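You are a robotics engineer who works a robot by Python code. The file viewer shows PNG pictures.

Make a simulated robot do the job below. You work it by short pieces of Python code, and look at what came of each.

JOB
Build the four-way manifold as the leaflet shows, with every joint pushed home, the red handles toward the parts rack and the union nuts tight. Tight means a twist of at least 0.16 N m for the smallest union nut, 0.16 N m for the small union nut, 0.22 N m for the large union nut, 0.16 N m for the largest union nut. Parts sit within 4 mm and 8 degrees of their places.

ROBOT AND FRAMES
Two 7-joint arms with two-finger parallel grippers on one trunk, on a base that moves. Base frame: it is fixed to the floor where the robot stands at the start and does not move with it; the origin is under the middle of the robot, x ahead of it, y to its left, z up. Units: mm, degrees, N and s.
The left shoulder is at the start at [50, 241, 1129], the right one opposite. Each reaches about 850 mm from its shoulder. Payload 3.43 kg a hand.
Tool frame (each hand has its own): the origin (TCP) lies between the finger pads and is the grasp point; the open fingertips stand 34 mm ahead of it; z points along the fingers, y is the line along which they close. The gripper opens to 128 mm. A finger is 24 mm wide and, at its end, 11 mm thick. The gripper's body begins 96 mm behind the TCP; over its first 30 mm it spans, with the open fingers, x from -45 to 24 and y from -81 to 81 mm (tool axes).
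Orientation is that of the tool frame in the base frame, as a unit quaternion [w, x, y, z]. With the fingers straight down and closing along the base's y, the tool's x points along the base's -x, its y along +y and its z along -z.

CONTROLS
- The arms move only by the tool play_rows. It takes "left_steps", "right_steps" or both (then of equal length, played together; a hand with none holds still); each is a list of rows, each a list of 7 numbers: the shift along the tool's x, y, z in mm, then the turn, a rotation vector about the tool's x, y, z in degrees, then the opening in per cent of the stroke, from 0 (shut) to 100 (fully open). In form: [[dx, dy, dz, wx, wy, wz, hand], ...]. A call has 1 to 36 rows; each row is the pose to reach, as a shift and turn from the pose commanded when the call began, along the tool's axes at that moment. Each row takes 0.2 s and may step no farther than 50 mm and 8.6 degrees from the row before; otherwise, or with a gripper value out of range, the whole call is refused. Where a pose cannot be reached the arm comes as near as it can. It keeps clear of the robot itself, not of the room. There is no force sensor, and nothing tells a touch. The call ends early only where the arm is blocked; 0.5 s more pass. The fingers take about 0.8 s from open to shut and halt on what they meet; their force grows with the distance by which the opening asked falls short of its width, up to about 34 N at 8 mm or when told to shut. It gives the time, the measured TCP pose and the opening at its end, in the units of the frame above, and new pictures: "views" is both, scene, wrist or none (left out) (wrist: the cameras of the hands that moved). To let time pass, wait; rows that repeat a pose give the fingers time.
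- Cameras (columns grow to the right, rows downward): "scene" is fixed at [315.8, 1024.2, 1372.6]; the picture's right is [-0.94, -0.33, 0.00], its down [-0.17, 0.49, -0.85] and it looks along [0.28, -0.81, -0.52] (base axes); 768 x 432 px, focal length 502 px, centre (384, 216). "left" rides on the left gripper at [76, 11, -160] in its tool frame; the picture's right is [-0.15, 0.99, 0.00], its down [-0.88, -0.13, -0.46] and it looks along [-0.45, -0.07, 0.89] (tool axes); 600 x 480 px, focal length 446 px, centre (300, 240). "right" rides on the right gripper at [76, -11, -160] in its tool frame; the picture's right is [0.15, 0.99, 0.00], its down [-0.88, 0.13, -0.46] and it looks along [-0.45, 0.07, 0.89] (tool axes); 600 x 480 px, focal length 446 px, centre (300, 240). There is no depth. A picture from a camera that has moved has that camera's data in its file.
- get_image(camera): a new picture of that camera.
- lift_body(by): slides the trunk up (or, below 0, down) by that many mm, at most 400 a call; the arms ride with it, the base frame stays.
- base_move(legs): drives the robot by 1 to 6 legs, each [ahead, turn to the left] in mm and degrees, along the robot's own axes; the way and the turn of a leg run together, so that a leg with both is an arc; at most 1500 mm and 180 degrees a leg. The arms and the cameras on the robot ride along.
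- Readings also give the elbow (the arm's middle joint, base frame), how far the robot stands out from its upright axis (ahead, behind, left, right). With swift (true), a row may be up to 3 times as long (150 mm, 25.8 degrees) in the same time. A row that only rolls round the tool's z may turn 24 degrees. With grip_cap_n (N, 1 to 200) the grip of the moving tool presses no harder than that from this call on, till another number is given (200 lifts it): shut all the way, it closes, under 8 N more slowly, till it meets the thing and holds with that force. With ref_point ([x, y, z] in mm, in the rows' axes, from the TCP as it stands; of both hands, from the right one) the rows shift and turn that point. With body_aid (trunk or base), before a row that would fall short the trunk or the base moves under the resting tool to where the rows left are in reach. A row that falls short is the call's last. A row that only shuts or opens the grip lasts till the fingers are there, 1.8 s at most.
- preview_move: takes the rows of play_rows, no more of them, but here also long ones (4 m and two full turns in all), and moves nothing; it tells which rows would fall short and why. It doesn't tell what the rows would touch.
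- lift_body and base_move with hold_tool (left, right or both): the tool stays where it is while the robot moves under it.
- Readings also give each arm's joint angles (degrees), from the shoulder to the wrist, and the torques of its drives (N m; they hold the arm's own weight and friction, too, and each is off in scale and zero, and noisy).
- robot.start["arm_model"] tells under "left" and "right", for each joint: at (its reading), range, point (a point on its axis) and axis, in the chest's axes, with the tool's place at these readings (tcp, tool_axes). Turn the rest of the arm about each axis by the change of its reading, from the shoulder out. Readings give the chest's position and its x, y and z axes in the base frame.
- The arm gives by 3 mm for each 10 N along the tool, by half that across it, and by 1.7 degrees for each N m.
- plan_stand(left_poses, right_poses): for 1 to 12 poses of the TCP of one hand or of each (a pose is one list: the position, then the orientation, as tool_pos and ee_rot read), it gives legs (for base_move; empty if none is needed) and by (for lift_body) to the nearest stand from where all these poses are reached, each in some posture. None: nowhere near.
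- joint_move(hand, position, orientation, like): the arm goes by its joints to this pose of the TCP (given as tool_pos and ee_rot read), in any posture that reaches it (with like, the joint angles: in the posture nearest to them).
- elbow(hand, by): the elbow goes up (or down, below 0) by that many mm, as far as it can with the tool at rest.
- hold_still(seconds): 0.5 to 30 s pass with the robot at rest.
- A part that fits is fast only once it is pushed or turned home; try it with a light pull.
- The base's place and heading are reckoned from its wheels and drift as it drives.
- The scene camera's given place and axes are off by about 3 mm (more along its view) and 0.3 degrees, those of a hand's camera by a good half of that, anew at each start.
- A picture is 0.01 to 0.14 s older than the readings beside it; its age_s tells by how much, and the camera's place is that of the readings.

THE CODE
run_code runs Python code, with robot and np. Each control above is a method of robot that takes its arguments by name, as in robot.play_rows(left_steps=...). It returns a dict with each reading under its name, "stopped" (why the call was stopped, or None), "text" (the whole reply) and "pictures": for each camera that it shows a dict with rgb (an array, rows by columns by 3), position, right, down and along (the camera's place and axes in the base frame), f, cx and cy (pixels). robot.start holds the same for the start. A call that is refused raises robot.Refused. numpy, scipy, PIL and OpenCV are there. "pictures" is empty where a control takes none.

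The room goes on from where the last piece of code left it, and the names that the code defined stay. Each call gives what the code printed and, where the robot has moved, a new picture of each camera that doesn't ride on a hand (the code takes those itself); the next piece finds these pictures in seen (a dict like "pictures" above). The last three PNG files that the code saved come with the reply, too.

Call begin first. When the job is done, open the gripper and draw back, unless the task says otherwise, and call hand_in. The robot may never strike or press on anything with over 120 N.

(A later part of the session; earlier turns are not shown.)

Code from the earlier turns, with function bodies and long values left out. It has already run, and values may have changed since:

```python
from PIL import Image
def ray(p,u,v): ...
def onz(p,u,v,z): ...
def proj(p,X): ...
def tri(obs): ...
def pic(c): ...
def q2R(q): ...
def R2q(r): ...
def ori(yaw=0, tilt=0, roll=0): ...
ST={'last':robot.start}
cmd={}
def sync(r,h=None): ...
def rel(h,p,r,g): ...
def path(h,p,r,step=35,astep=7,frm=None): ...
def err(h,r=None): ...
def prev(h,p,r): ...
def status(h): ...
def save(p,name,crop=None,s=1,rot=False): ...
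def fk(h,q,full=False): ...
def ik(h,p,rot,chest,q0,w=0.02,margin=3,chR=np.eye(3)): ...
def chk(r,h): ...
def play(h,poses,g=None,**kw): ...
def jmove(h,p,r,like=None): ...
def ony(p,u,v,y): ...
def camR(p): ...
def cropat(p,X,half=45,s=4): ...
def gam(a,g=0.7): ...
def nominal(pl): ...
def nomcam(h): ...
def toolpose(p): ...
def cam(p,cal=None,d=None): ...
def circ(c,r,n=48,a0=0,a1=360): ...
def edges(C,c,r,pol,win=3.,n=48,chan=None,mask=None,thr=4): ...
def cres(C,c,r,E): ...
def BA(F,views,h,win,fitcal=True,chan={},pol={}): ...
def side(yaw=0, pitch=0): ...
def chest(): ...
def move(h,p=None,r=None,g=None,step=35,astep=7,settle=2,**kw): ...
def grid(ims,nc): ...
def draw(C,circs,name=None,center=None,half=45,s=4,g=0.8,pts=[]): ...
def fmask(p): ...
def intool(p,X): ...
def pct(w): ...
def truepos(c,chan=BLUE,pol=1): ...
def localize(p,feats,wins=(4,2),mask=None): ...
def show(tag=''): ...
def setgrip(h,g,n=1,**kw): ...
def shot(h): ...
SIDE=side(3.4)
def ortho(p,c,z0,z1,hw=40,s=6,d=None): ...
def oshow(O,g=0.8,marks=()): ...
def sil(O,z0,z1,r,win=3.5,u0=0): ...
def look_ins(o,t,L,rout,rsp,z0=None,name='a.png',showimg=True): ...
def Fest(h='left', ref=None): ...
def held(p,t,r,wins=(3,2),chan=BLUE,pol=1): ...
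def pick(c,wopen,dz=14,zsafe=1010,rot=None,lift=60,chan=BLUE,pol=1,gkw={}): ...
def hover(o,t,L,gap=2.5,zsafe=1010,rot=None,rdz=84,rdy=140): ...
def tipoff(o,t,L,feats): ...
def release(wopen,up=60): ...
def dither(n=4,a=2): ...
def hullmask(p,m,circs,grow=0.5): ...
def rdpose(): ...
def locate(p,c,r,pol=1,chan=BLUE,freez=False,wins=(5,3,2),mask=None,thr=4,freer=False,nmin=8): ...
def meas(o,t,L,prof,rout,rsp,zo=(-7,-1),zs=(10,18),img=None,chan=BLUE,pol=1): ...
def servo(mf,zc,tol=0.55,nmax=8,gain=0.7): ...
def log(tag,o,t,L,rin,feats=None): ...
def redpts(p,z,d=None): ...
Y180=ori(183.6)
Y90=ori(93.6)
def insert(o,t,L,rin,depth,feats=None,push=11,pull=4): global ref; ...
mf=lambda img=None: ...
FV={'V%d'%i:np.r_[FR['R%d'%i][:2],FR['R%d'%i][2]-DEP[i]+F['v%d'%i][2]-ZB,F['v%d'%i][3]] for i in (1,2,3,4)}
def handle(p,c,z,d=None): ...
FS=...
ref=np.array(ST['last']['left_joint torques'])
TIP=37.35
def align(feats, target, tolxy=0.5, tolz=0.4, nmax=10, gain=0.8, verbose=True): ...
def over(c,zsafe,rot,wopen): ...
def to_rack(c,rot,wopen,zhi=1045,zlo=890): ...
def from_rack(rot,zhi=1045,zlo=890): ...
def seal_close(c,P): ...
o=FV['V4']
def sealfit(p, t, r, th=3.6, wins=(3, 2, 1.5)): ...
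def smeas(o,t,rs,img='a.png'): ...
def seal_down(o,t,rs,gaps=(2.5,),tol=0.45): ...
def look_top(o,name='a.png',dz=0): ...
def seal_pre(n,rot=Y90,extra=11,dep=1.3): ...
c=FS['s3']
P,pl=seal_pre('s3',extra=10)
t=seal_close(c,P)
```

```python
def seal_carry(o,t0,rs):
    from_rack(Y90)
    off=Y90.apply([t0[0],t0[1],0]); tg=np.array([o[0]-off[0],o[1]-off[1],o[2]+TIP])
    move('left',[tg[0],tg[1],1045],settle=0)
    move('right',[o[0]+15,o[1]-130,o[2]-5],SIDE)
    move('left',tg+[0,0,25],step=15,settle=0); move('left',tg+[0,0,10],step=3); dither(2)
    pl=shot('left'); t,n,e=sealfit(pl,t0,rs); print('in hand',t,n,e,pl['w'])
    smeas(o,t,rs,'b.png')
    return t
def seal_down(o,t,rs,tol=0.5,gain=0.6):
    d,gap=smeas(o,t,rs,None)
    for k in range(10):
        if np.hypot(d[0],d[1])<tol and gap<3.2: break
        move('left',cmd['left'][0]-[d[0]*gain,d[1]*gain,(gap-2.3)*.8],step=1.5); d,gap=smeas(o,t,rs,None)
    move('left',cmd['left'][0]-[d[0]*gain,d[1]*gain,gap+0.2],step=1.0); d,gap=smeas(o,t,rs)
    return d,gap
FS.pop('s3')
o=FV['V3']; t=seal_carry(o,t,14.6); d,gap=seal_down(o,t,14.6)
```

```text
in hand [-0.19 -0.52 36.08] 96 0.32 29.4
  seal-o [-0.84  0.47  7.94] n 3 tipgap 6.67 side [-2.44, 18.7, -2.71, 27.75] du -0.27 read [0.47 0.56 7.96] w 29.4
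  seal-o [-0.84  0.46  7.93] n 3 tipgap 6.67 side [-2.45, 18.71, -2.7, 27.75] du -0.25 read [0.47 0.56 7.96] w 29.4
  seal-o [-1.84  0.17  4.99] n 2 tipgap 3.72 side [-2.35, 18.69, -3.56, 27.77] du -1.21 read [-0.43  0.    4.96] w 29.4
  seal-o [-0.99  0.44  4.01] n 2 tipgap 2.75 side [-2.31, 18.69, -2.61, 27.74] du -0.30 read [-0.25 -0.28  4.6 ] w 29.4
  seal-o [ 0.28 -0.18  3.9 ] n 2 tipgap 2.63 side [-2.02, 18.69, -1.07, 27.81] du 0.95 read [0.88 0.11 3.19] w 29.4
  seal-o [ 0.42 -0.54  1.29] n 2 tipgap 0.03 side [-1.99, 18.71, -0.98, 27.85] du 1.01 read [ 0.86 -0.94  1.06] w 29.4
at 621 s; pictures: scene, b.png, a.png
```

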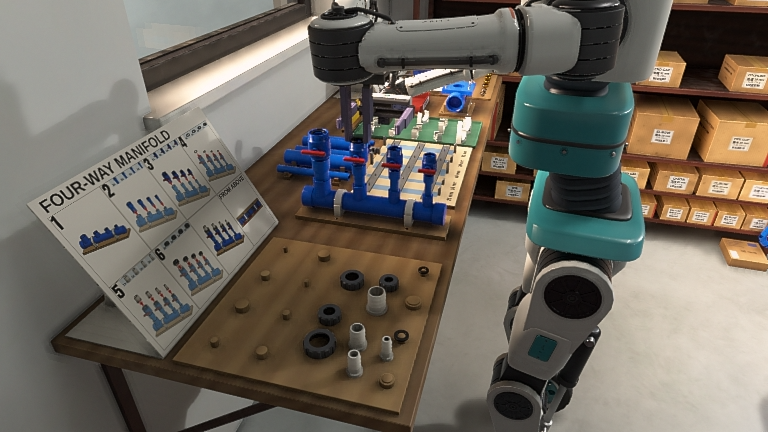

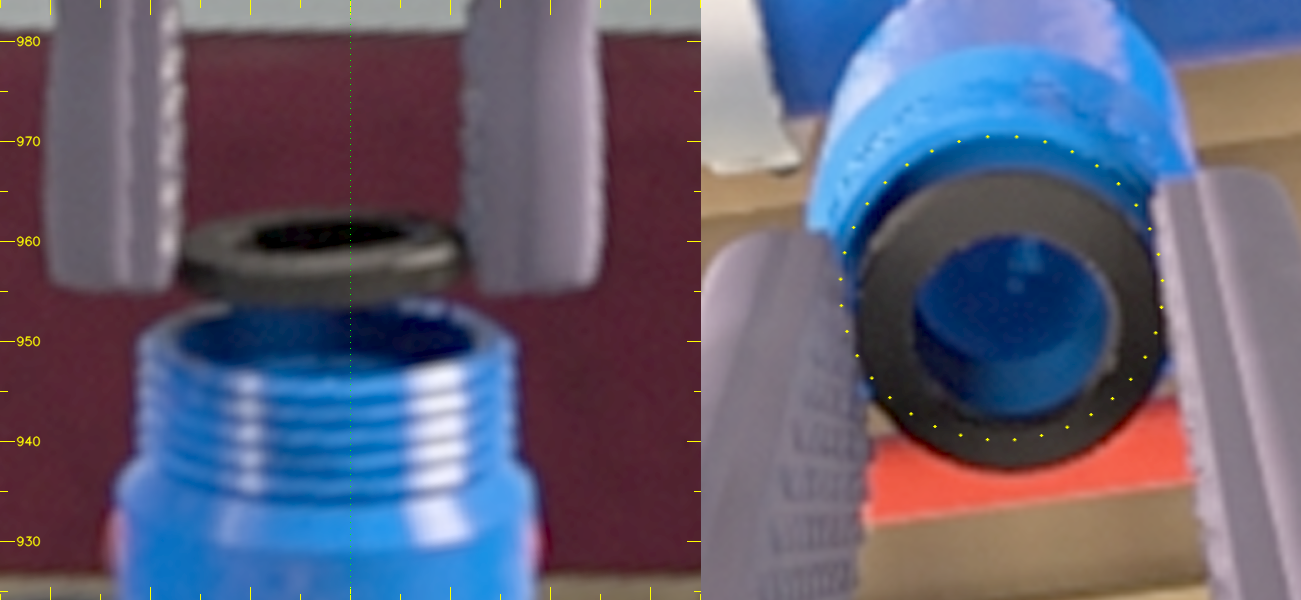

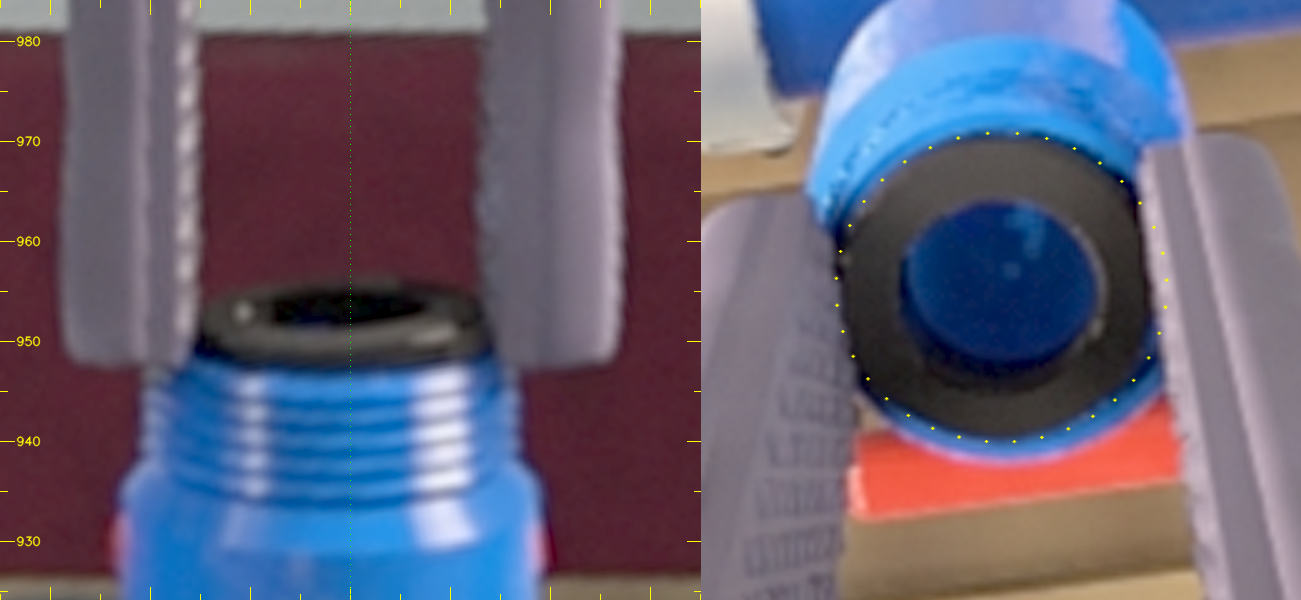

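```python
def smeas(o,t,rs,img='a.png'):
    pl=shot('left'); pr=shot('right'); P,Rt=pl['T']; m=hullmask(pl,fmask(pl),[(t-[0,0,2],rs),(t+[0,0,2],rs)],grow=0.3)
    Pl,Rl,n=localize(pl,FV,mask=m); d=Pl+Rl.apply(t)-o[:3]
    O=ortho(pr,o,o[2]-25,o[2]+35,s=10,hw=35)
    a=sil(O,o[2]-11,o[2]-4,o[3]+2.8)
    zt=Pl[2]-TIP; b=sil(O,zt+12,zt+20,pl['w']/2+13,u0=a[0]+d[0],win=2.5); du=b[0]-a[0]-0.2
    print('  seal-o',d,'n',n,'tipgap %.2f'%(zt-o[2]),'side',[float(x) for x in a+b],'du %.2f'%du,'read',P+Rt.apply(t)-o[:3],'w',pl['w'])
    if abs(du-d[0])<1.2: d[0]=(d[0]+du)/2
    if img: Image.fromarray(np.hstack([oshow(O,g=0.6)[:600],draw(cam(pl,d=pl['d']),[(o[:3],o[3])],center=o[:3]+[0,0,2],half=60,s=5,g=0.6)])).save(img)
    return d,zt-o[2]
def seal_final(o,t,rs):
    for k in range(12):
        d,gap=smeas(o,t,rs,'b.png')
        if np.hypot(d[0],d[1])<0.5 and gap<0.8:
            setgrip('left',pct(2*rs+8),n=3); move('left',cmd['left'][0]+[0,0,15],step=3); look_top(o); return True
        if gap<0.3: move('left',cmd['left'][0]+[-d[0]*.6,-d[1]*.6,1.2])
        else: move('left',cmd['left'][0]-[d[0]*.6,d[1]*.6,gap-0.2])
    return False
print(seal_final(o,t,14.6))
```

```text
seal-o [ 0.42 -0.54  1.3 ] n 2 tipgap 0.03 side [-1.99, 18.7, -0.98, 27.86] du 0.81 read [ 0.86 -0.94  1.06] w 29.4
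  seal-o [-0.8  -0.06  1.25] n 2 tipgap -0.01 side [-2.38, 18.69, -2.58, 27.82] du -0.40 read [-0.83  0.15  1.53] w 29.4
  seal-o [0.22 0.43 3.4 ] n 3 tipgap 2.14 side [-2.56, 18.7, -1.71, 27.76] du 0.65 read [0.38 0.62 4.  ] w 29.4
  seal-o [0.05 1.04 1.24] n 3 tipgap -0.02 side [-2.18, 18.68, -1.49, 27.69] du 0.49 read [0.29 0.83 1.09] w 29.4
  seal-o [-0.68 -0.11  1.31] n 2 tipgap 0.04 side [-2.19, 18.68, -2.27, 27.81] du -0.28 read [-0.72  0.01  1.44] w 29.4
True
at 627 s; pictures: scene, b.png, a.png
```

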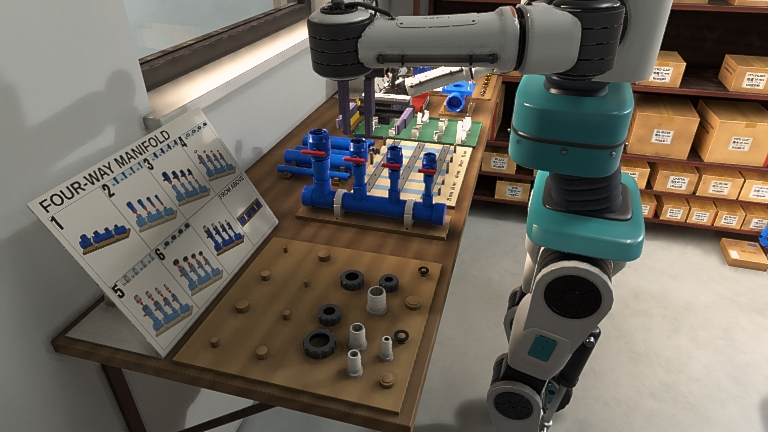

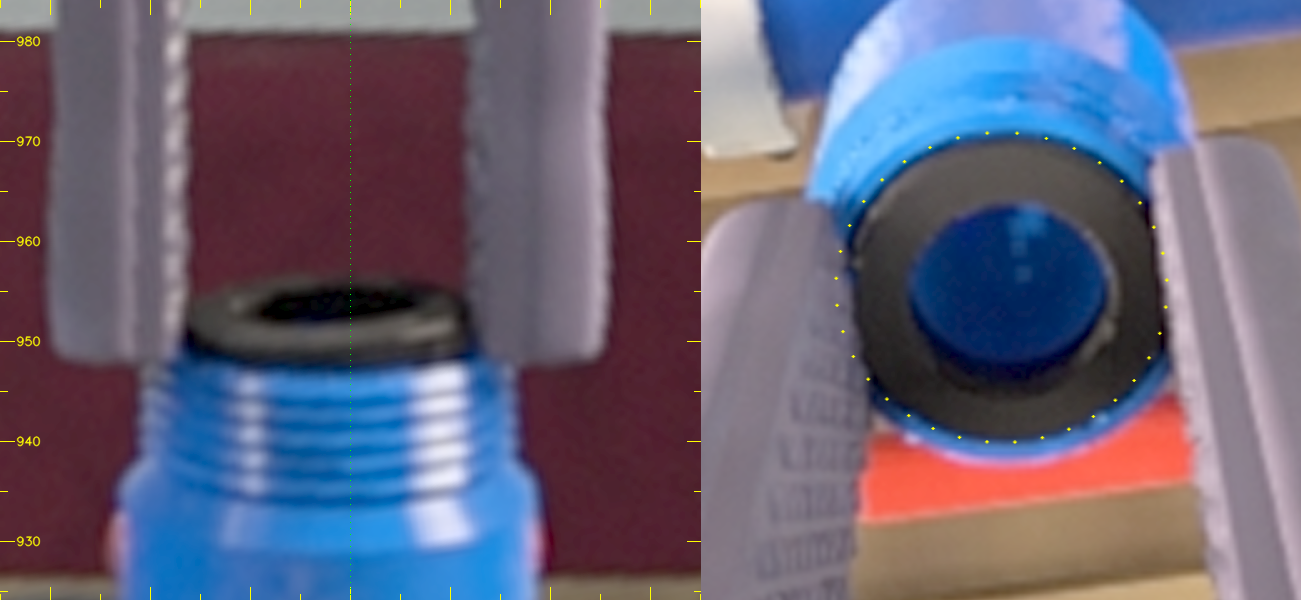

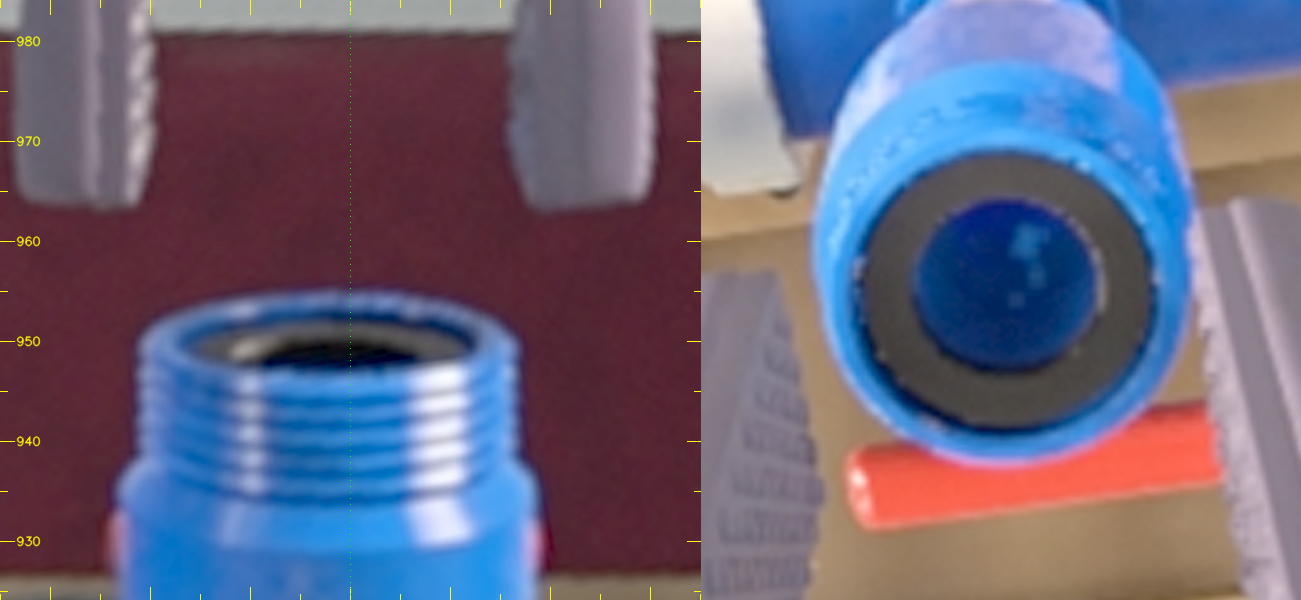

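```python
c=FS['s2']; P,pl=seal_pre('s2',extra=10); status('left')
draw(cam(pl,d=pl['d']),[(f[:3],f[3]) for f in FS.values()],'b.png',s=1.5)
t=seal_close(c,P)
```

```text
align [-3.25  0.75 -2.9 ] 6
  align [-0.14  0.15 -0.3 ] 5
  align [ 1.1  -0.75  0.21] 5
  align [-0.22 -0.07  0.24] 5
  align [-0.65  0.79  1.49] 5
  align [ 0.64  0.21 -0.47] 5
  align [ 0.59  0.06 -0.37] 5
left pos [481.3, 453.1, 811.4] err [-2.53  0.88 -2.69] [-0.   -0.   -0.04] w 35.3 q [57.9, 92.0, -101.8, 128.5, -120.1, 56.5, -39.8] tq [4.24, 5.24, 3.83, 1.67, 0.18, 0.08, 0.06] elb [302.4, 617.1, 1223.8]
closed 24.3 [-0.87 -0.47 35.89]
lifted 24.3 [-0.86 -0.48 35.89]
at 646 s; pictures: scene, b.png, a.png
```

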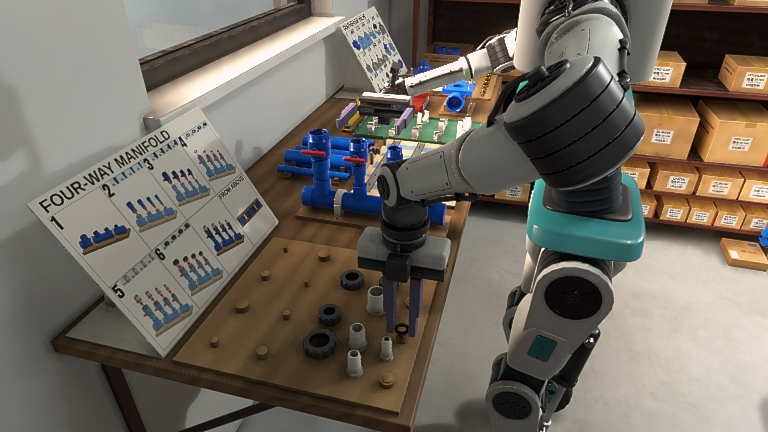

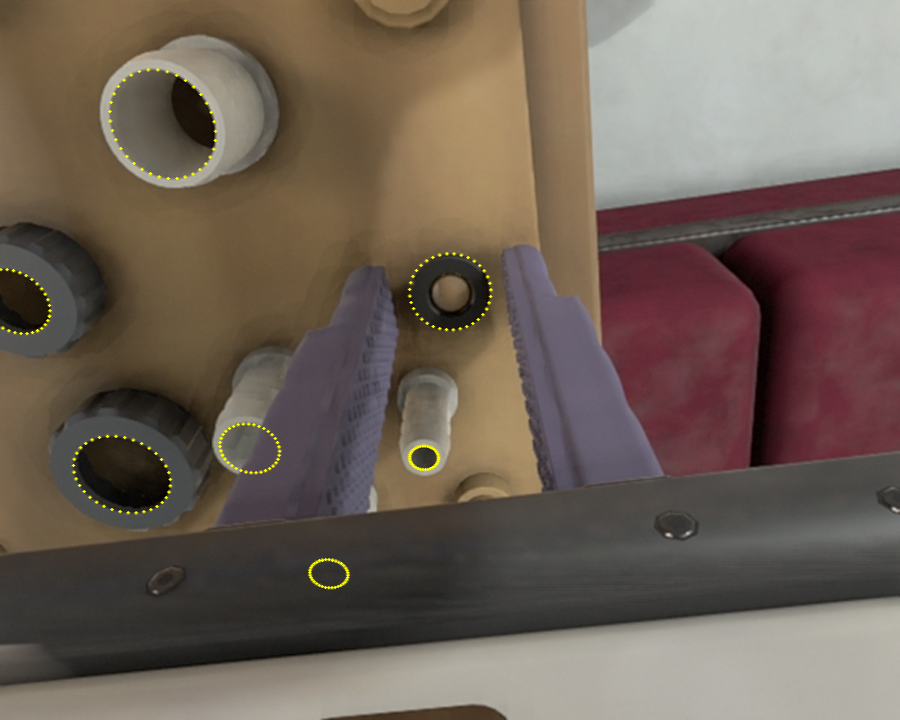

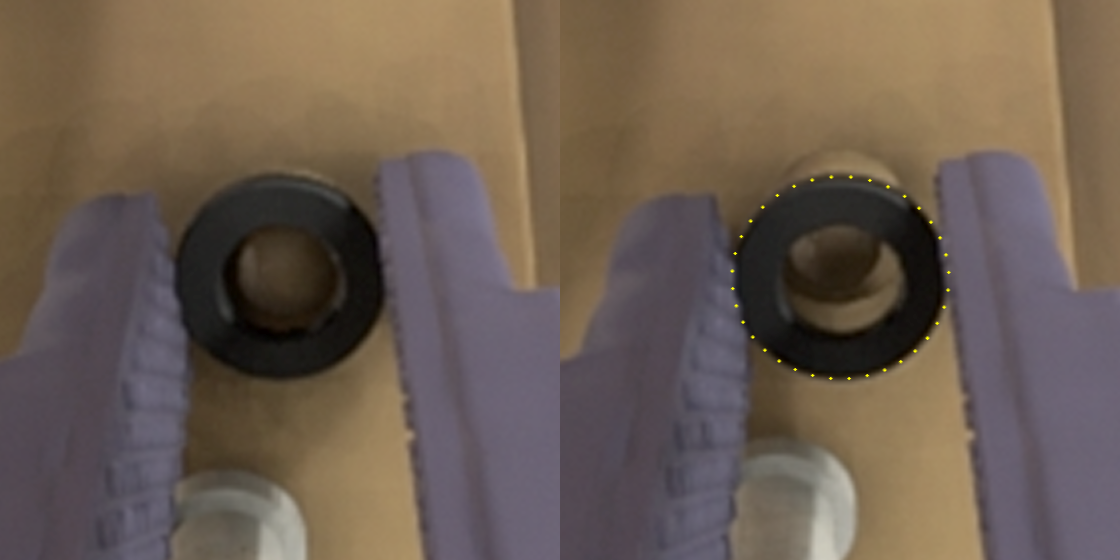

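```python
cmd['left']=(cmd['left'][0]+np.array([-1.6,-0.3,-2.2]),cmd['left'][1])
FS.pop('s2')
o=FV['V2']; t=seal_carry(o,t,12.1); d,gap=seal_down(o,t,12.1); print(seal_final(o,t,12.1))
```

```text
in hand [-0.9  -0.42 35.89] 81 0.11 24.3
  seal-o [ 1.11  1.1  12.07] n 3 tipgap 10.61 side [0.17, 16.22, 1.65, 25.27] du 1.28 read [ 1.4   0.81 11.96] w 24.3
  seal-o [ 1.11  1.1  12.07] n 3 tipgap 10.61 side [0.18, 16.22, 1.64, 25.27] du 1.26 read [ 1.4   0.81 11.96] w 24.3
  seal-o [-0.51  0.27  4.35] n 2 tipgap 2.88 side [0.1, 16.2, -0.22, 25.35] du -0.52 read [-0.63  1.13  4.29] w 24.3
  seal-o [-0.1  -0.65  3.3 ] n 2 tipgap 1.84 side [0.08, 16.22, 0.18, 25.41] du -0.10 read [ 0.47 -0.67  3.13] w 24.3
  seal-o [ 0.8  -0.34  4.29] n 2 tipgap 2.83 side [0.18, 16.21, 1.19, 25.42] du 0.81 read [ 1.3  -0.4   4.44] w 24.3
  seal-o [-0.45  0.34  3.33] n 2 tipgap 1.87 side [0.09, 16.21, -0.18, 25.35] du -0.47 read [0.23 0.37 3.5 ] w 24.3
  seal-o [-0.45  0.29  3.32] n 2 tipgap 1.86 side [0.1, 16.21, -0.19, 25.37] du -0.49 read [0.32 0.23 3.52] w 24.3
  seal-o [-0.46  0.25  3.32] n 2 tipgap 1.86 side [-0.03, 16.2, -0.33, 25.37] du -0.50 read [0.32 0.18 3.52] w 24.3
  seal-o [0.39 0.61 4.85] n 2 tipgap 3.39 side [0.07, 16.22, 0.72, 25.34] du 0.45 read [0.36 0.77 4.78] w 24.3
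  seal-o [-0.09 -0.76  3.9 ] n 2 tipgap 2.44 side [0.08, 16.22, 0.12, 25.42] du -0.16 read [-0.02 -0.46  3.7 ] w 24.3
  seal-o [ 0.83 -0.39  3.81] n 2 tipgap 2.35 side [-0.06, 16.21, 0.97, 25.44] du 0.83 read [ 2.26 -0.82  3.97] w 24.3
  seal-o [0.48 0.65 3.79] n 2 tipgap 2.32 side [0.25, 16.22, 1.06, 25.32] du 0.61 read [ 0.59 -0.3   3.64] w 24.3
  seal-o [-1.2  -0.64  1.49] n 2 tipgap 0.03 side [0.16, 16.21, -0.87, 25.42] du -1.23 read [-1.96 -1.03  1.22] w 24.3
  seal-o [-1.2  -0.64  1.48] n 2 tipgap 0.02 side [0.14, 16.21, -0.88, 25.42] du -1.22 read [-1.96 -1.03  1.22] w 24.3
  seal-o [-0.19 -0.21  2.54] n 2 tipgap 1.08 side [-0.23, 16.2, -0.23, 25.39] du -0.20 read [ 0.28 -0.78  1.96] w 24.3
  seal-o [0.86 0.16 2.58] n 2 tipgap 1.12 side [0.06, 16.2, 1.14, 25.39] du 0.88 read [ 1.79 -0.46  2.39] w 24.3
  seal-o [-0.09 -0.15  1.52] n 2 tipgap 0.06 side [0.06, 16.21, 0.15, 25.41] du -0.11 read [ 0.67 -0.65  1.03] w 24.3
True
at 670 s; pictures: scene, b.png, a.png
```

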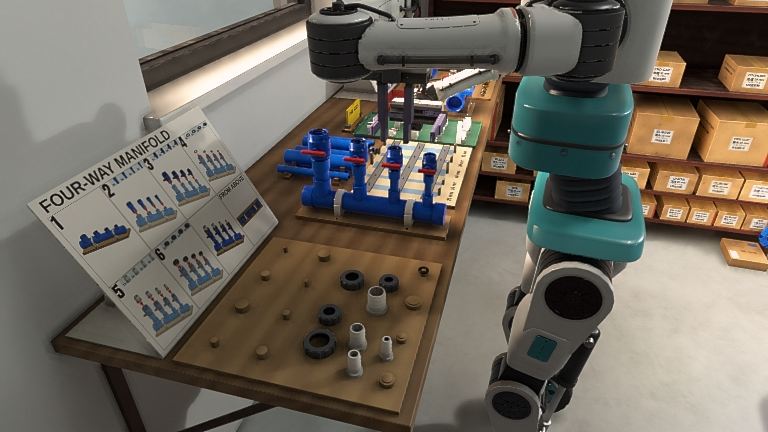

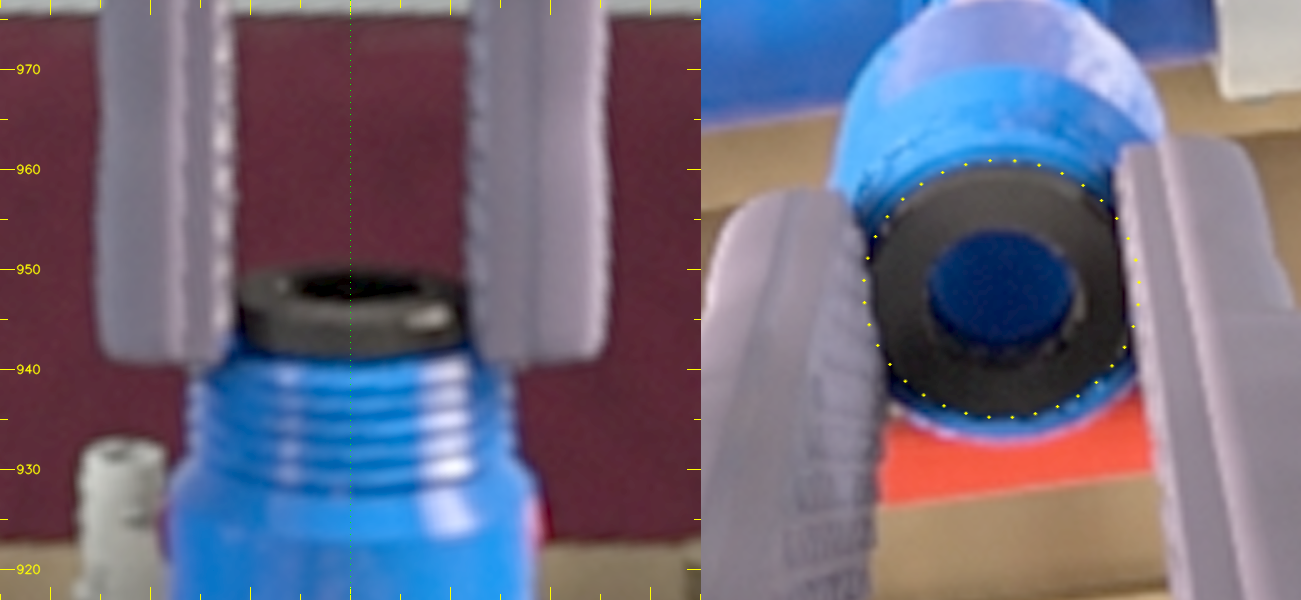

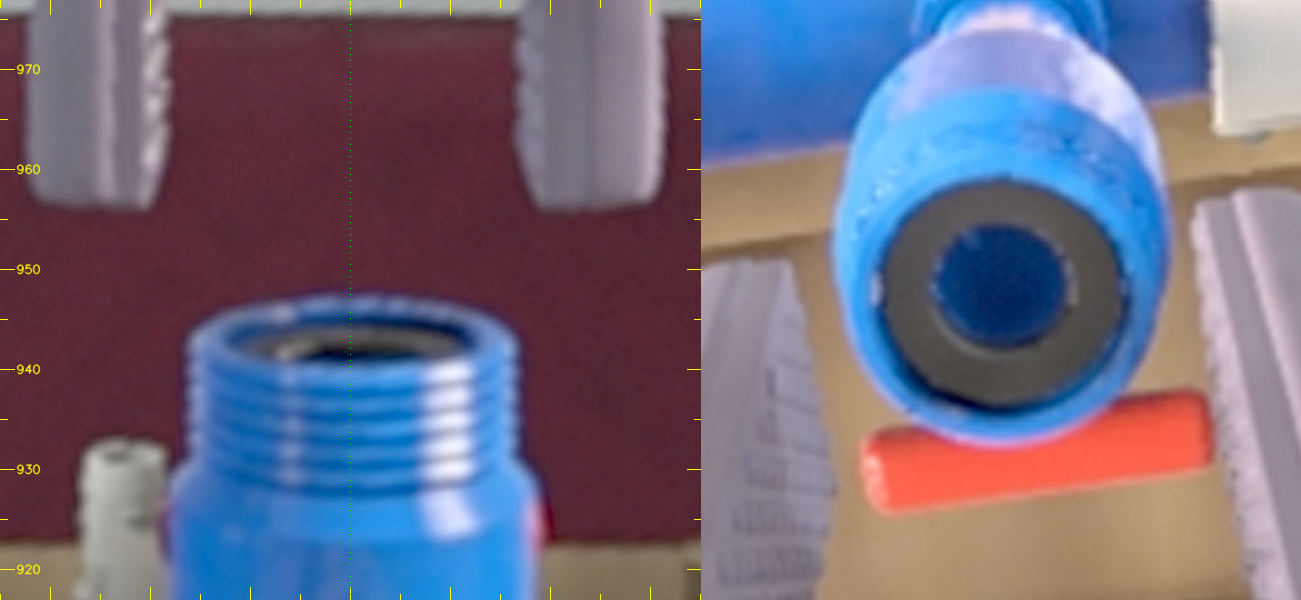

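```python
def to_rack(c,rot,wopen,zhi=1045,zlo=865):
    p0=cmd['left'][0]
    if p0[1]<250:
        if p0[2]<zhi: move('left',[p0[0],p0[1],zhi],settle=0)
        move('left',[600,270,max(zhi,p0[2])],rot,settle=0)
    move('left',[600,310,zlo+20],rot,g=pct(wopen),settle=0)
    move('left',[c[0],c[1],zlo],rot,settle=0)
def from_rack(rot,zhi=1045,zlo=865):
    p0=cmd['left'][0]
    if p0[2]<zlo: move('left',[p0[0],p0[1],zlo],step=20,settle=0)
    move('left',[600,310,zlo+20],rot,settle=0,step=30)
    move('left',[600,270,zhi],rot,settle=0,step=30)
c=FS['s1']; P,pl=seal_pre('s1',extra=10); status('left')
draw(cam(pl,d=pl['d']),[(f[:3],f[3]) for f in FS.values()],'b.png',s=1.5)
t=seal_close(c,P)
```

```text
align [0.24 1.39 0.25] 2
  align [ 0.56 -0.   -0.07] 2
  align [ 0.39 -1.27  1.09] 2
  align [-0.04  0.16  0.1 ] 2
  align [-0.89  0.29 -0.75] 2
  align [ 0.34 -0.47 -0.38] 2
left pos [494.2, 272.9, 811.6] err [ 0.95 -0.59 -0.33] [0.24 0.25 0.37] w 31.5 q [58.3, 58.0, -101.4, 134.0, -129.4, 76.2, -2.4] tq [7.68, 2.06, 3.73, 2.93, 0.14, 0.02, 0.06] elb [447.5, 557.8, 1133.5]
closed 20.2 [-1.06 -0.49 36.39]
lifted 20.2 [-0.98 -0.52 36.39]
at 688 s; pictures: scene, b.png, a.png
```

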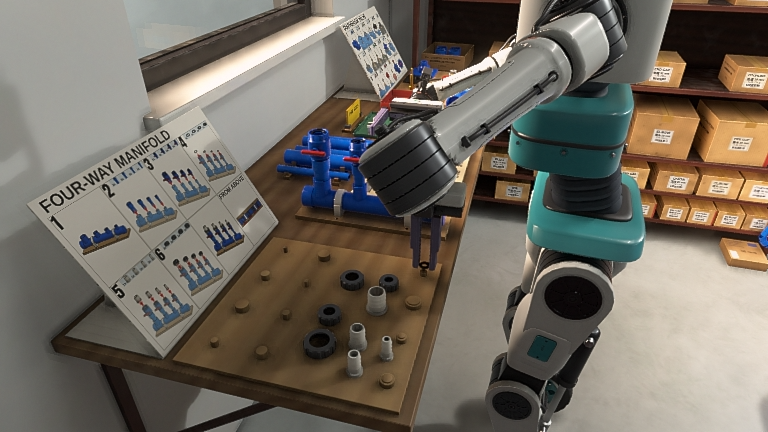

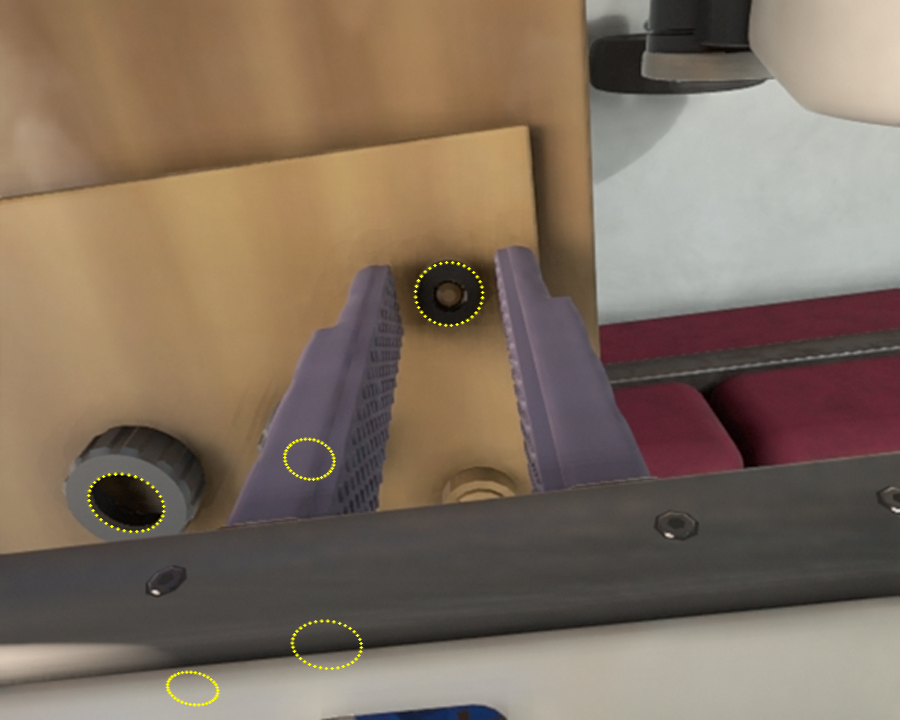

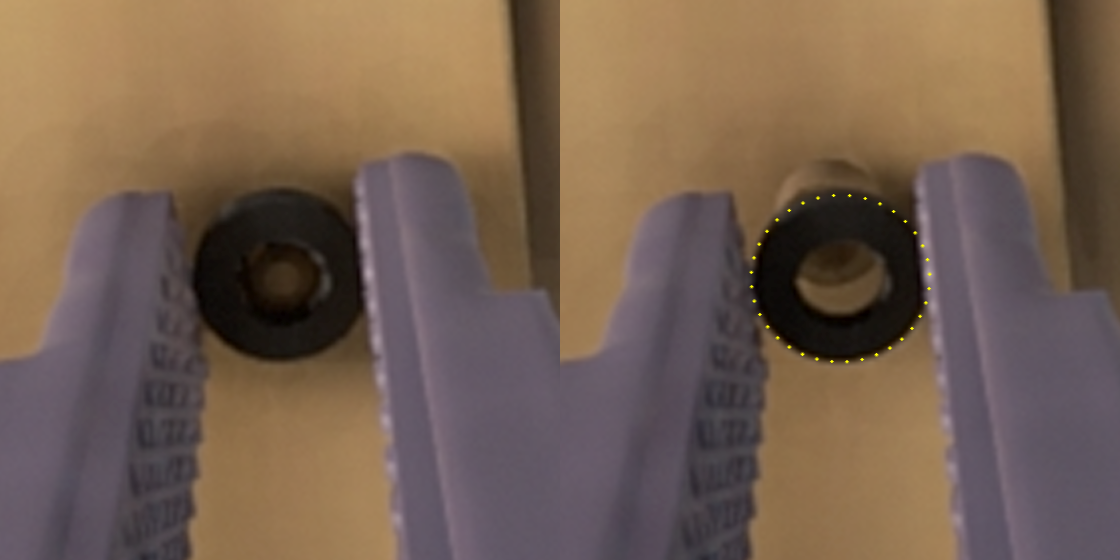

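```python
FS.pop('s1')
o=FV['V1']; t=seal_carry(o,t,10.0); d,gap=seal_down(o,t,10.0,tol=0.6); print(seal_final(o,t,10.0))
```

```text
in hand [-0.94 -0.43 36.39] 72 0.23 20.2
  seal-o [ 0.91 -1.07 11.09] n 2 tipgap 10.12 side [-0.95, 14.21, 0.4, 23.37] du 1.15 read [ 1.86 -0.92 11.16] w 20.2
  seal-o [ 0.91 -1.08 11.1 ] n 2 tipgap 10.14 side [-0.96, 14.22, 0.39, 23.38] du 1.15 read [ 1.86 -0.92 11.16] w 20.2
  seal-o [-1.06  0.6   5.58] n 1 tipgap 4.62 side [-1.03, 14.22, -1.42, 23.21] du -0.59 read [-0.92  0.6   5.09] w 20.2
  seal-o [0.38 0.01 3.85] n 1 tipgap 2.89 side [-1.03, 14.22, -0.13, 23.29] du 0.70 read [ 0.75 -0.35  2.85] w 20.2
  seal-o [-0.12  0.87  1.71] n 1 tipgap 0.74 side [-1.13, 14.19, -0.47, 23.18] du 0.46 read [-0.58  0.77  1.21] w 20.2
  seal-o [-0.13  0.87  1.71] n 1 tipgap 0.74 side [-1.14, 14.2, -0.47, 23.19] du 0.47 read [-0.58  0.77  1.21] w 20.2
  seal-o [-0.31  0.9   1.54] n 1 tipgap 0.57 side [-1.08, 14.19, -0.52, 23.22] du 0.36 read [-0.68  0.72  1.19] w 20.2
  seal-o [-0.18  0.92  1.31] n 1 tipgap 0.34 side [-1.06, 14.22, -0.44, 23.21] du 0.42 read [-0.35  1.02  0.99] w 20.2
  seal-o [-0.34 -0.95  2.16] n 1 tipgap 1.19 side [-1.22, 14.22, -0.76, 23.31] du 0.26 read [ 0.59 -1.1   1.59] w 20.2
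  seal-o [-0.25 -0.78  2.12] n 1 tipgap 1.15 side [-1.02, 14.22, -0.57, 23.31] du 0.25 read [-0.14 -0.42  1.28] w 20.2
  seal-o [-0.47 -0.67  1.85] n 1 tipgap 0.88 side [-1.01, 14.22, -0.65, 23.3] du 0.16 read [ 0.24 -0.93  1.51] w 20.2
  seal-o [-0.58 -0.57  2.26] n 1 tipgap 1.30 side [-1.19, 14.21, -0.86, 23.27] du 0.13 read [-0.38 -0.62  1.51] w 20.2
  seal-o [-0.25 -0.22  1.55] n 1 tipgap 0.58 side [-1.51, 14.24, -1.08, 23.37] du 0.23 read [ 0.1  -0.02  1.01] w 20.2
True
at 711 s; pictures: scene, b.png, a.png
```

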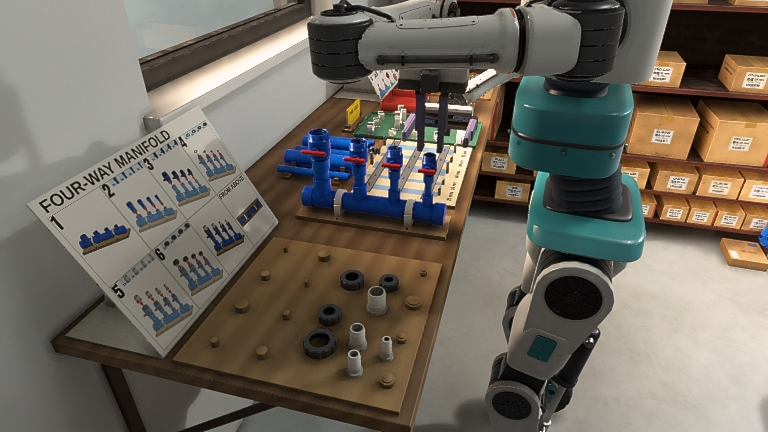

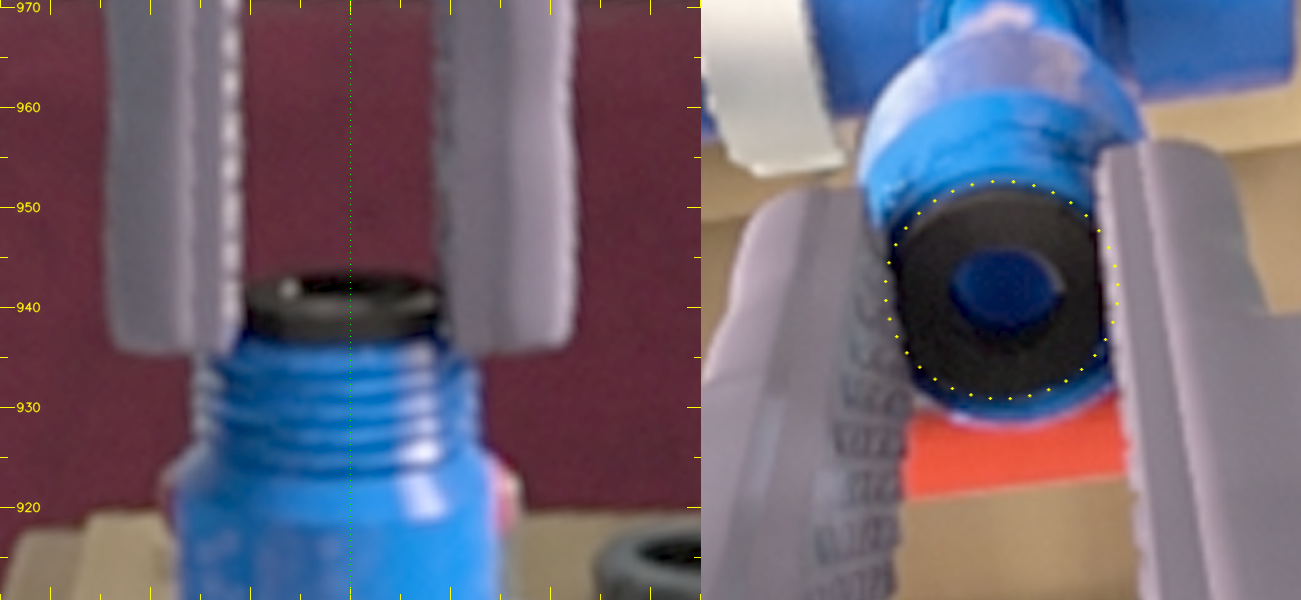

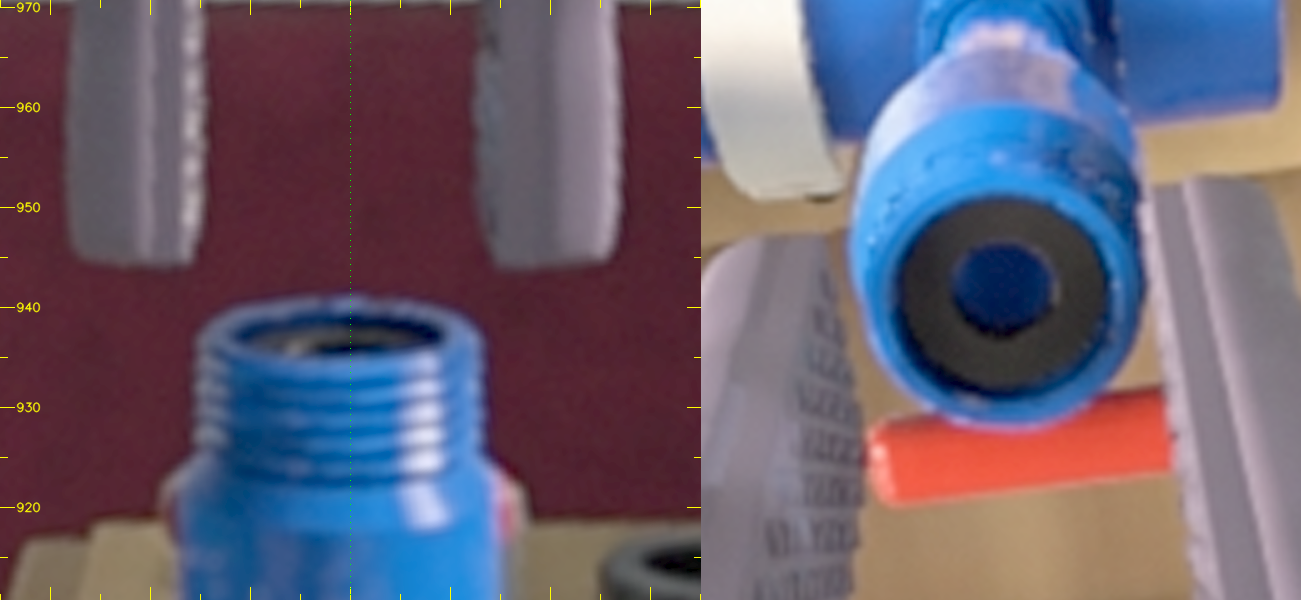

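```python
def pick2(n,rout,wextra=14,dz=15,rot=Y180,lift=40,cap=200):
    c=FS[n]; to_rack(c,rot,2*rout+wextra)
    move('left',[c[0],c[1],c[2]+TIP+10],step=8); dither(2)
    off=rot.apply([0,0.4,0]); tgt=np.array([c[0]+off[0],c[1]+off[1],c[2]+TIP+10]); align(FS,tgt,1.2,1.5)
    move('left',cmd['left'][0]-[0,0,TIP+10-dz],step=3); tgt[2]=c[2]+dz
    P,pl=align(FS,tgt,0.7,0.8,gain=0.6)
    setgrip('left',0,grip_cap_n=cap); setgrip('left',0,n=2); w=ST['last']['left_grip_width']
    FS.pop(n)
    pl=shot('left'); P,Rr,nn=localize(pl,FS); tz=P[2]-c[2]
    t=held(pl,np.array([0,-.45,tz]),c[3],chan=None); print('closed',w,t,nn)
    move('left',cmd['left'][0]+[0,0,16],step=2.5,settle=0); move('left',cmd['left'][0]+[0,0,lift-16],step=8)
    pl=shot('left'); t2=held(pl,t,c[3],chan=None); print('lifted',ST['last']['left_grip_width'],t2)
    X=pl['T'][0]+pl['T'][1].apply(t2); draw(cam(pl),[(X,c[3])],'b.png',center=X,half=90,s=3)
    return t2,c
def carry(o,t,L,rot=Y180,gap=8,zhi=1075,rdz=10):
    from_rack(rot,zhi=zhi)
    off=rot.apply([t[0],t[1],0]); tg=np.array([o[0]-off[0],o[1]-off[1],o[2]+t[2]+L])
    move('left',[tg[0],tg[1],zhi],settle=0)
    move('right',[o[0]+15,o[1]-130,o[2]+rdz],SIDE)
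    move('left',tg+[0,0,gap+14],step=15,settle=0); move('left',tg+[0,0,gap],step=3); dither(2)
    return tg
def tmeas(o,t,L,rb,rf,img=None):
    pl=shot('left'); pr=shot('right'); P,Rt=pl['T']; m=fmask(pl)
    hullmask(pl,m,[(t,rb),(t+[0,0,L],rb)]); hullmask(pl,m,[(t+[0,0,L-6],rf),(t+[0,0,L],rf)])
    Pl,Rl,n=localize(pl,FV,mask=m); d=Pl+Rl.apply(t+[0,0,L])-o[:3]
    O=ortho(pr,o,o[2]-20,o[2]+50,s=9,hw=35)
    a=sil(O,o[2]-10,o[2]-3,o[3]+3.1); zb=o[2]+d[2]+1.5
    b=sil(O,zb+2,zb+4.5,rf,u0=a[0]+d[0],win=2); b2=sil(O,zb+9,zb+14,rb,u0=a[0]+d[0],win=2); du=b[0]-a[0]
    print('  tail-o',d,'n',n,'side',[float(x) for x in a+b+b2],'du %.2f'%du,'read',P+Rt.apply(t+[0,0,L])-o[:3])
    if abs(du-d[0])<1.5 and abs(b[1]-rf)<0.8: d[0]=0.25*d[0]+0.75*du
    if img: Image.fromarray(np.hstack([oshow(O,g=0.8)[:600],draw(cam(pl,d=pl['d']),[(o[:3],o[3])],center=o[:3]+[0,0,15],half=60,s=5,g=0.8)])).save(img)
    return d
t,c=pick2('t4',15.3); LT=42
o=FV['V4']; tg=carry(o,t,LT); d=tmeas(o,t,LT,15.3,18.3,'a.png')
```

```text
align [-0.29  1.03 -0.23] 8
  align [-0.12 -0.17 -0.94] 7
  align [-0.47  0.6  -0.  ] 7
  align [-0.43  0.71  0.03] 7
  align [0.86 0.18 0.08] 7
  align [ 0.04 -0.23  1.12] 7
  align [ 0.01 -0.18  0.13] 7
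closed 29.7 [-0.02 -0.34 15.09] 6
lifted 29.7 [ 0.06 -0.36 15.09]
  tail-o [0.25 0.19 7.96] n 2 side [-0.54, 22.31, 0.38, 18.8, 0.4, 15.96] du 0.92 read [-0.18  0.64  7.99]
at 741 s; pictures: scene, b.png, a.png
```

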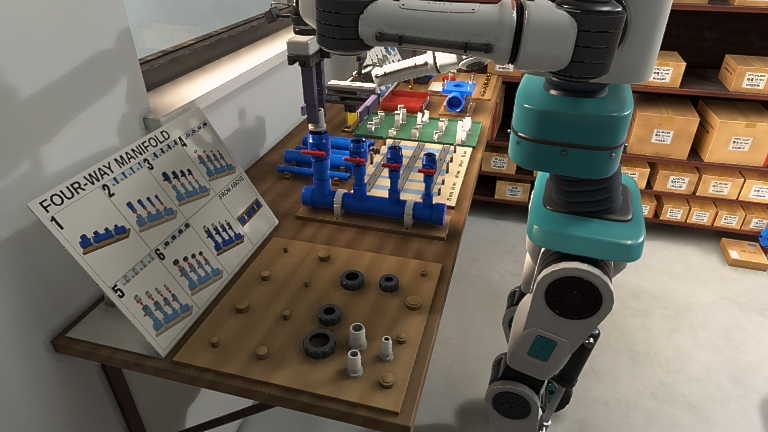

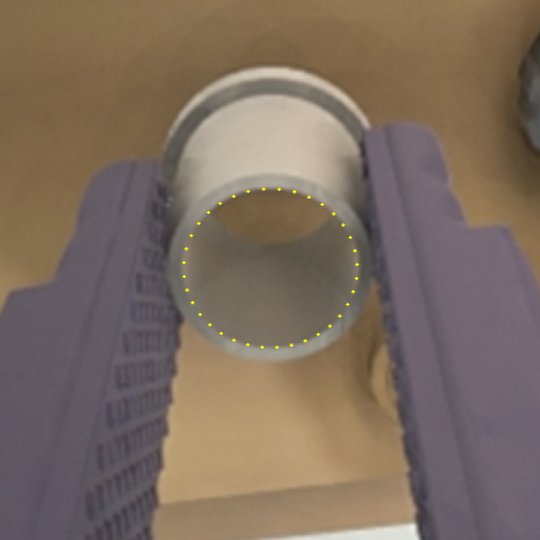

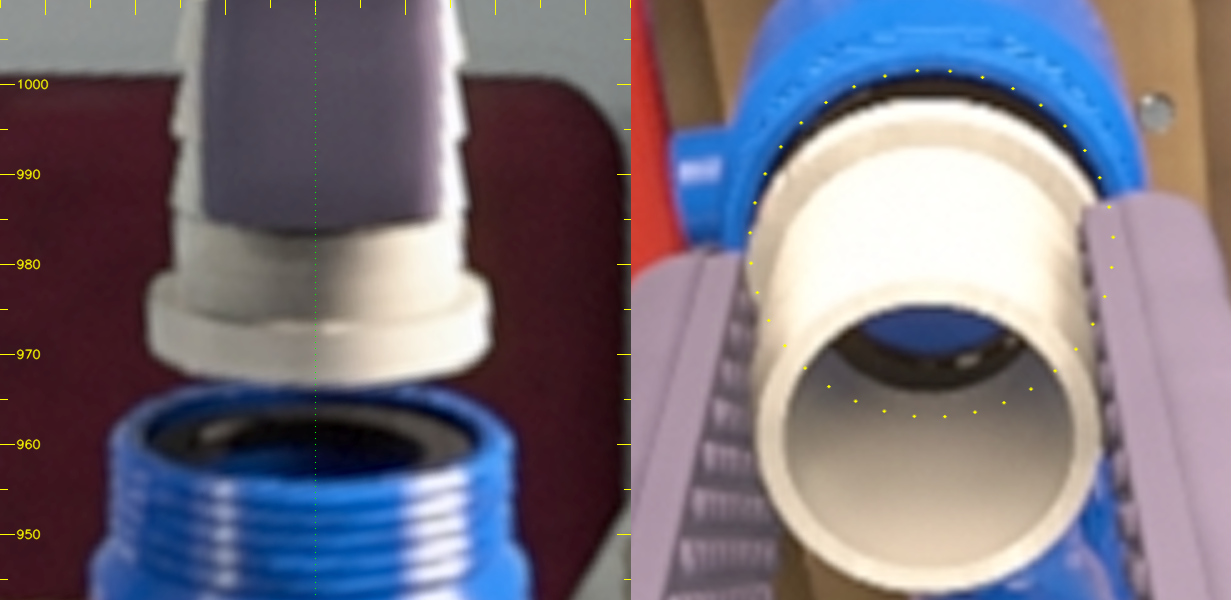

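```python
LT=40.6
def tail_down(o,t,L,rb,rf,tol=0.5,gain=0.6):
    global ref
    mf=lambda img=None: tmeas(o,t,L,rb,rf,img)
    d=mf()
    for k in range(12):
        if np.hypot(d[0],d[1])<tol and d[2]<3.5: break
        move('left',cmd['left'][0]-[d[0]*gain,d[1]*gain,(d[2]-2.3)*.8],step=1.5); d=mf()
    ref=np.array(ST['last']['left_joint torques'])
    move('left',cmd['left'][0]-[d[0]*gain,d[1]*gain,d[2]+3],step=1.0); d=mf('a.png'); print('F',Fest(ref=ref).round(1),err('left')[0])
    return d
d=tail_down(o,t,LT,15.8,18.6)
```

```text
tail-o [0.25 0.19 9.34] n 2 side [-0.53, 22.31, 0.33, 18.82, 0.38, 15.97] du 0.86 read [-0.17  0.64  9.39]
  tail-o [-0.44  0.49  2.58] n 2 side [-0.28, 22.32, -0.03, 18.85, -0.04, 15.95] du 0.25 read [-0.3   0.43  2.34]
  tail-o [ 0.88  0.72 -1.27] n 1 side [-0.81, 22.3, 0.05, 18.74, 0.0, 15.98] du 0.86 read [ 0.65  0.46 -1.41]
F [-0.1 -0.8 -0.5] [0.84 0.83 0.12]
at 744 s; pictures: scene, a.png
```

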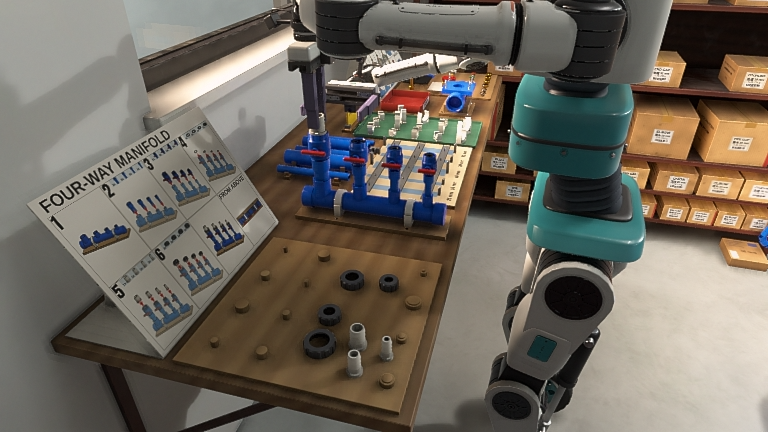

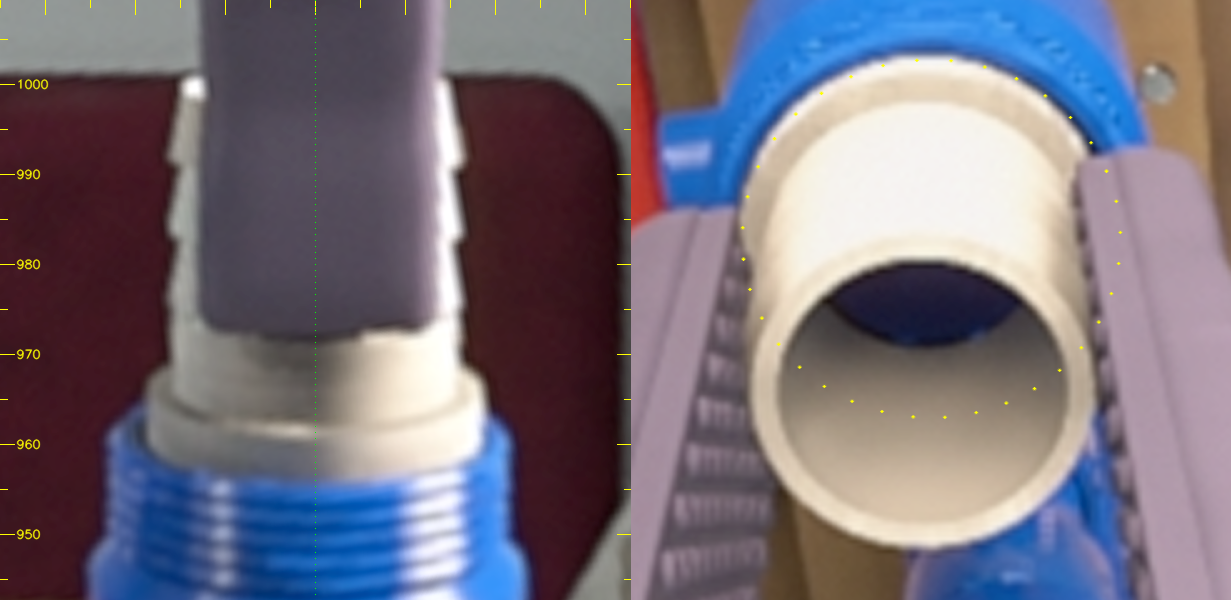

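```python
mf=lambda img=None: tmeas(o,t,LT,15.8,18.6,img)
move('left',cmd['left'][0]-[0.7,0.6,0.5]); d=mf(); print('F',Fest(ref=ref).round(1),err('left')[0])
for k in range(3):
    move('left',cmd['left'][0]-[0,0,2],step=1); d=mf('a.png'); print('F',Fest(ref=ref).round(1),err('left')[0],held(shot('left'),t,c[3],chan=None))
```

```text
tail-o [ 0.53 -0.18 -2.44] n 1 side [-0.66, 22.3, 0.03, 18.73, 0.08, 16.03] du 0.69 read [ 0.36  0.33 -2.43]
F [ 0.9 -2.5 -1.6] [1.94 0.73 0.02]
  tail-o [ 0.54 -0.34 -2.43] n 1 side [-0.24, 22.32, 0.39, 18.7, 0.46, 16.02] du 0.63 read [ 0.33  0.09 -2.44]
F [ 1.3 -3.2 -3. ] [1.94 0.53 2.02] [-0.03 -0.36 15.09]
  tail-o [ 0.45 -0.39 -2.54] n 1 side [-0.14, 22.34, 0.5, 18.86, 0.45, 16.06] du 0.64 read [ 0.42 -0.56 -2.58]
F [ 0.2 -2.  -7.7] [1.74 0.63 3.92] [-0.04 -0.36 15.09]
  tail-o [ 0.44 -0.41 -2.7 ] n 1 side [0.5, 22.33, 1.15, 18.73, 1.1, 16.03] du 0.65 read [ 0.32 -0.55 -2.59]
F [  0.7  -3.1 -11. ] [1.64 0.63 5.92] [-0.02 -0.38 15.09]
at 748 s; pictures: scene, a.png
```

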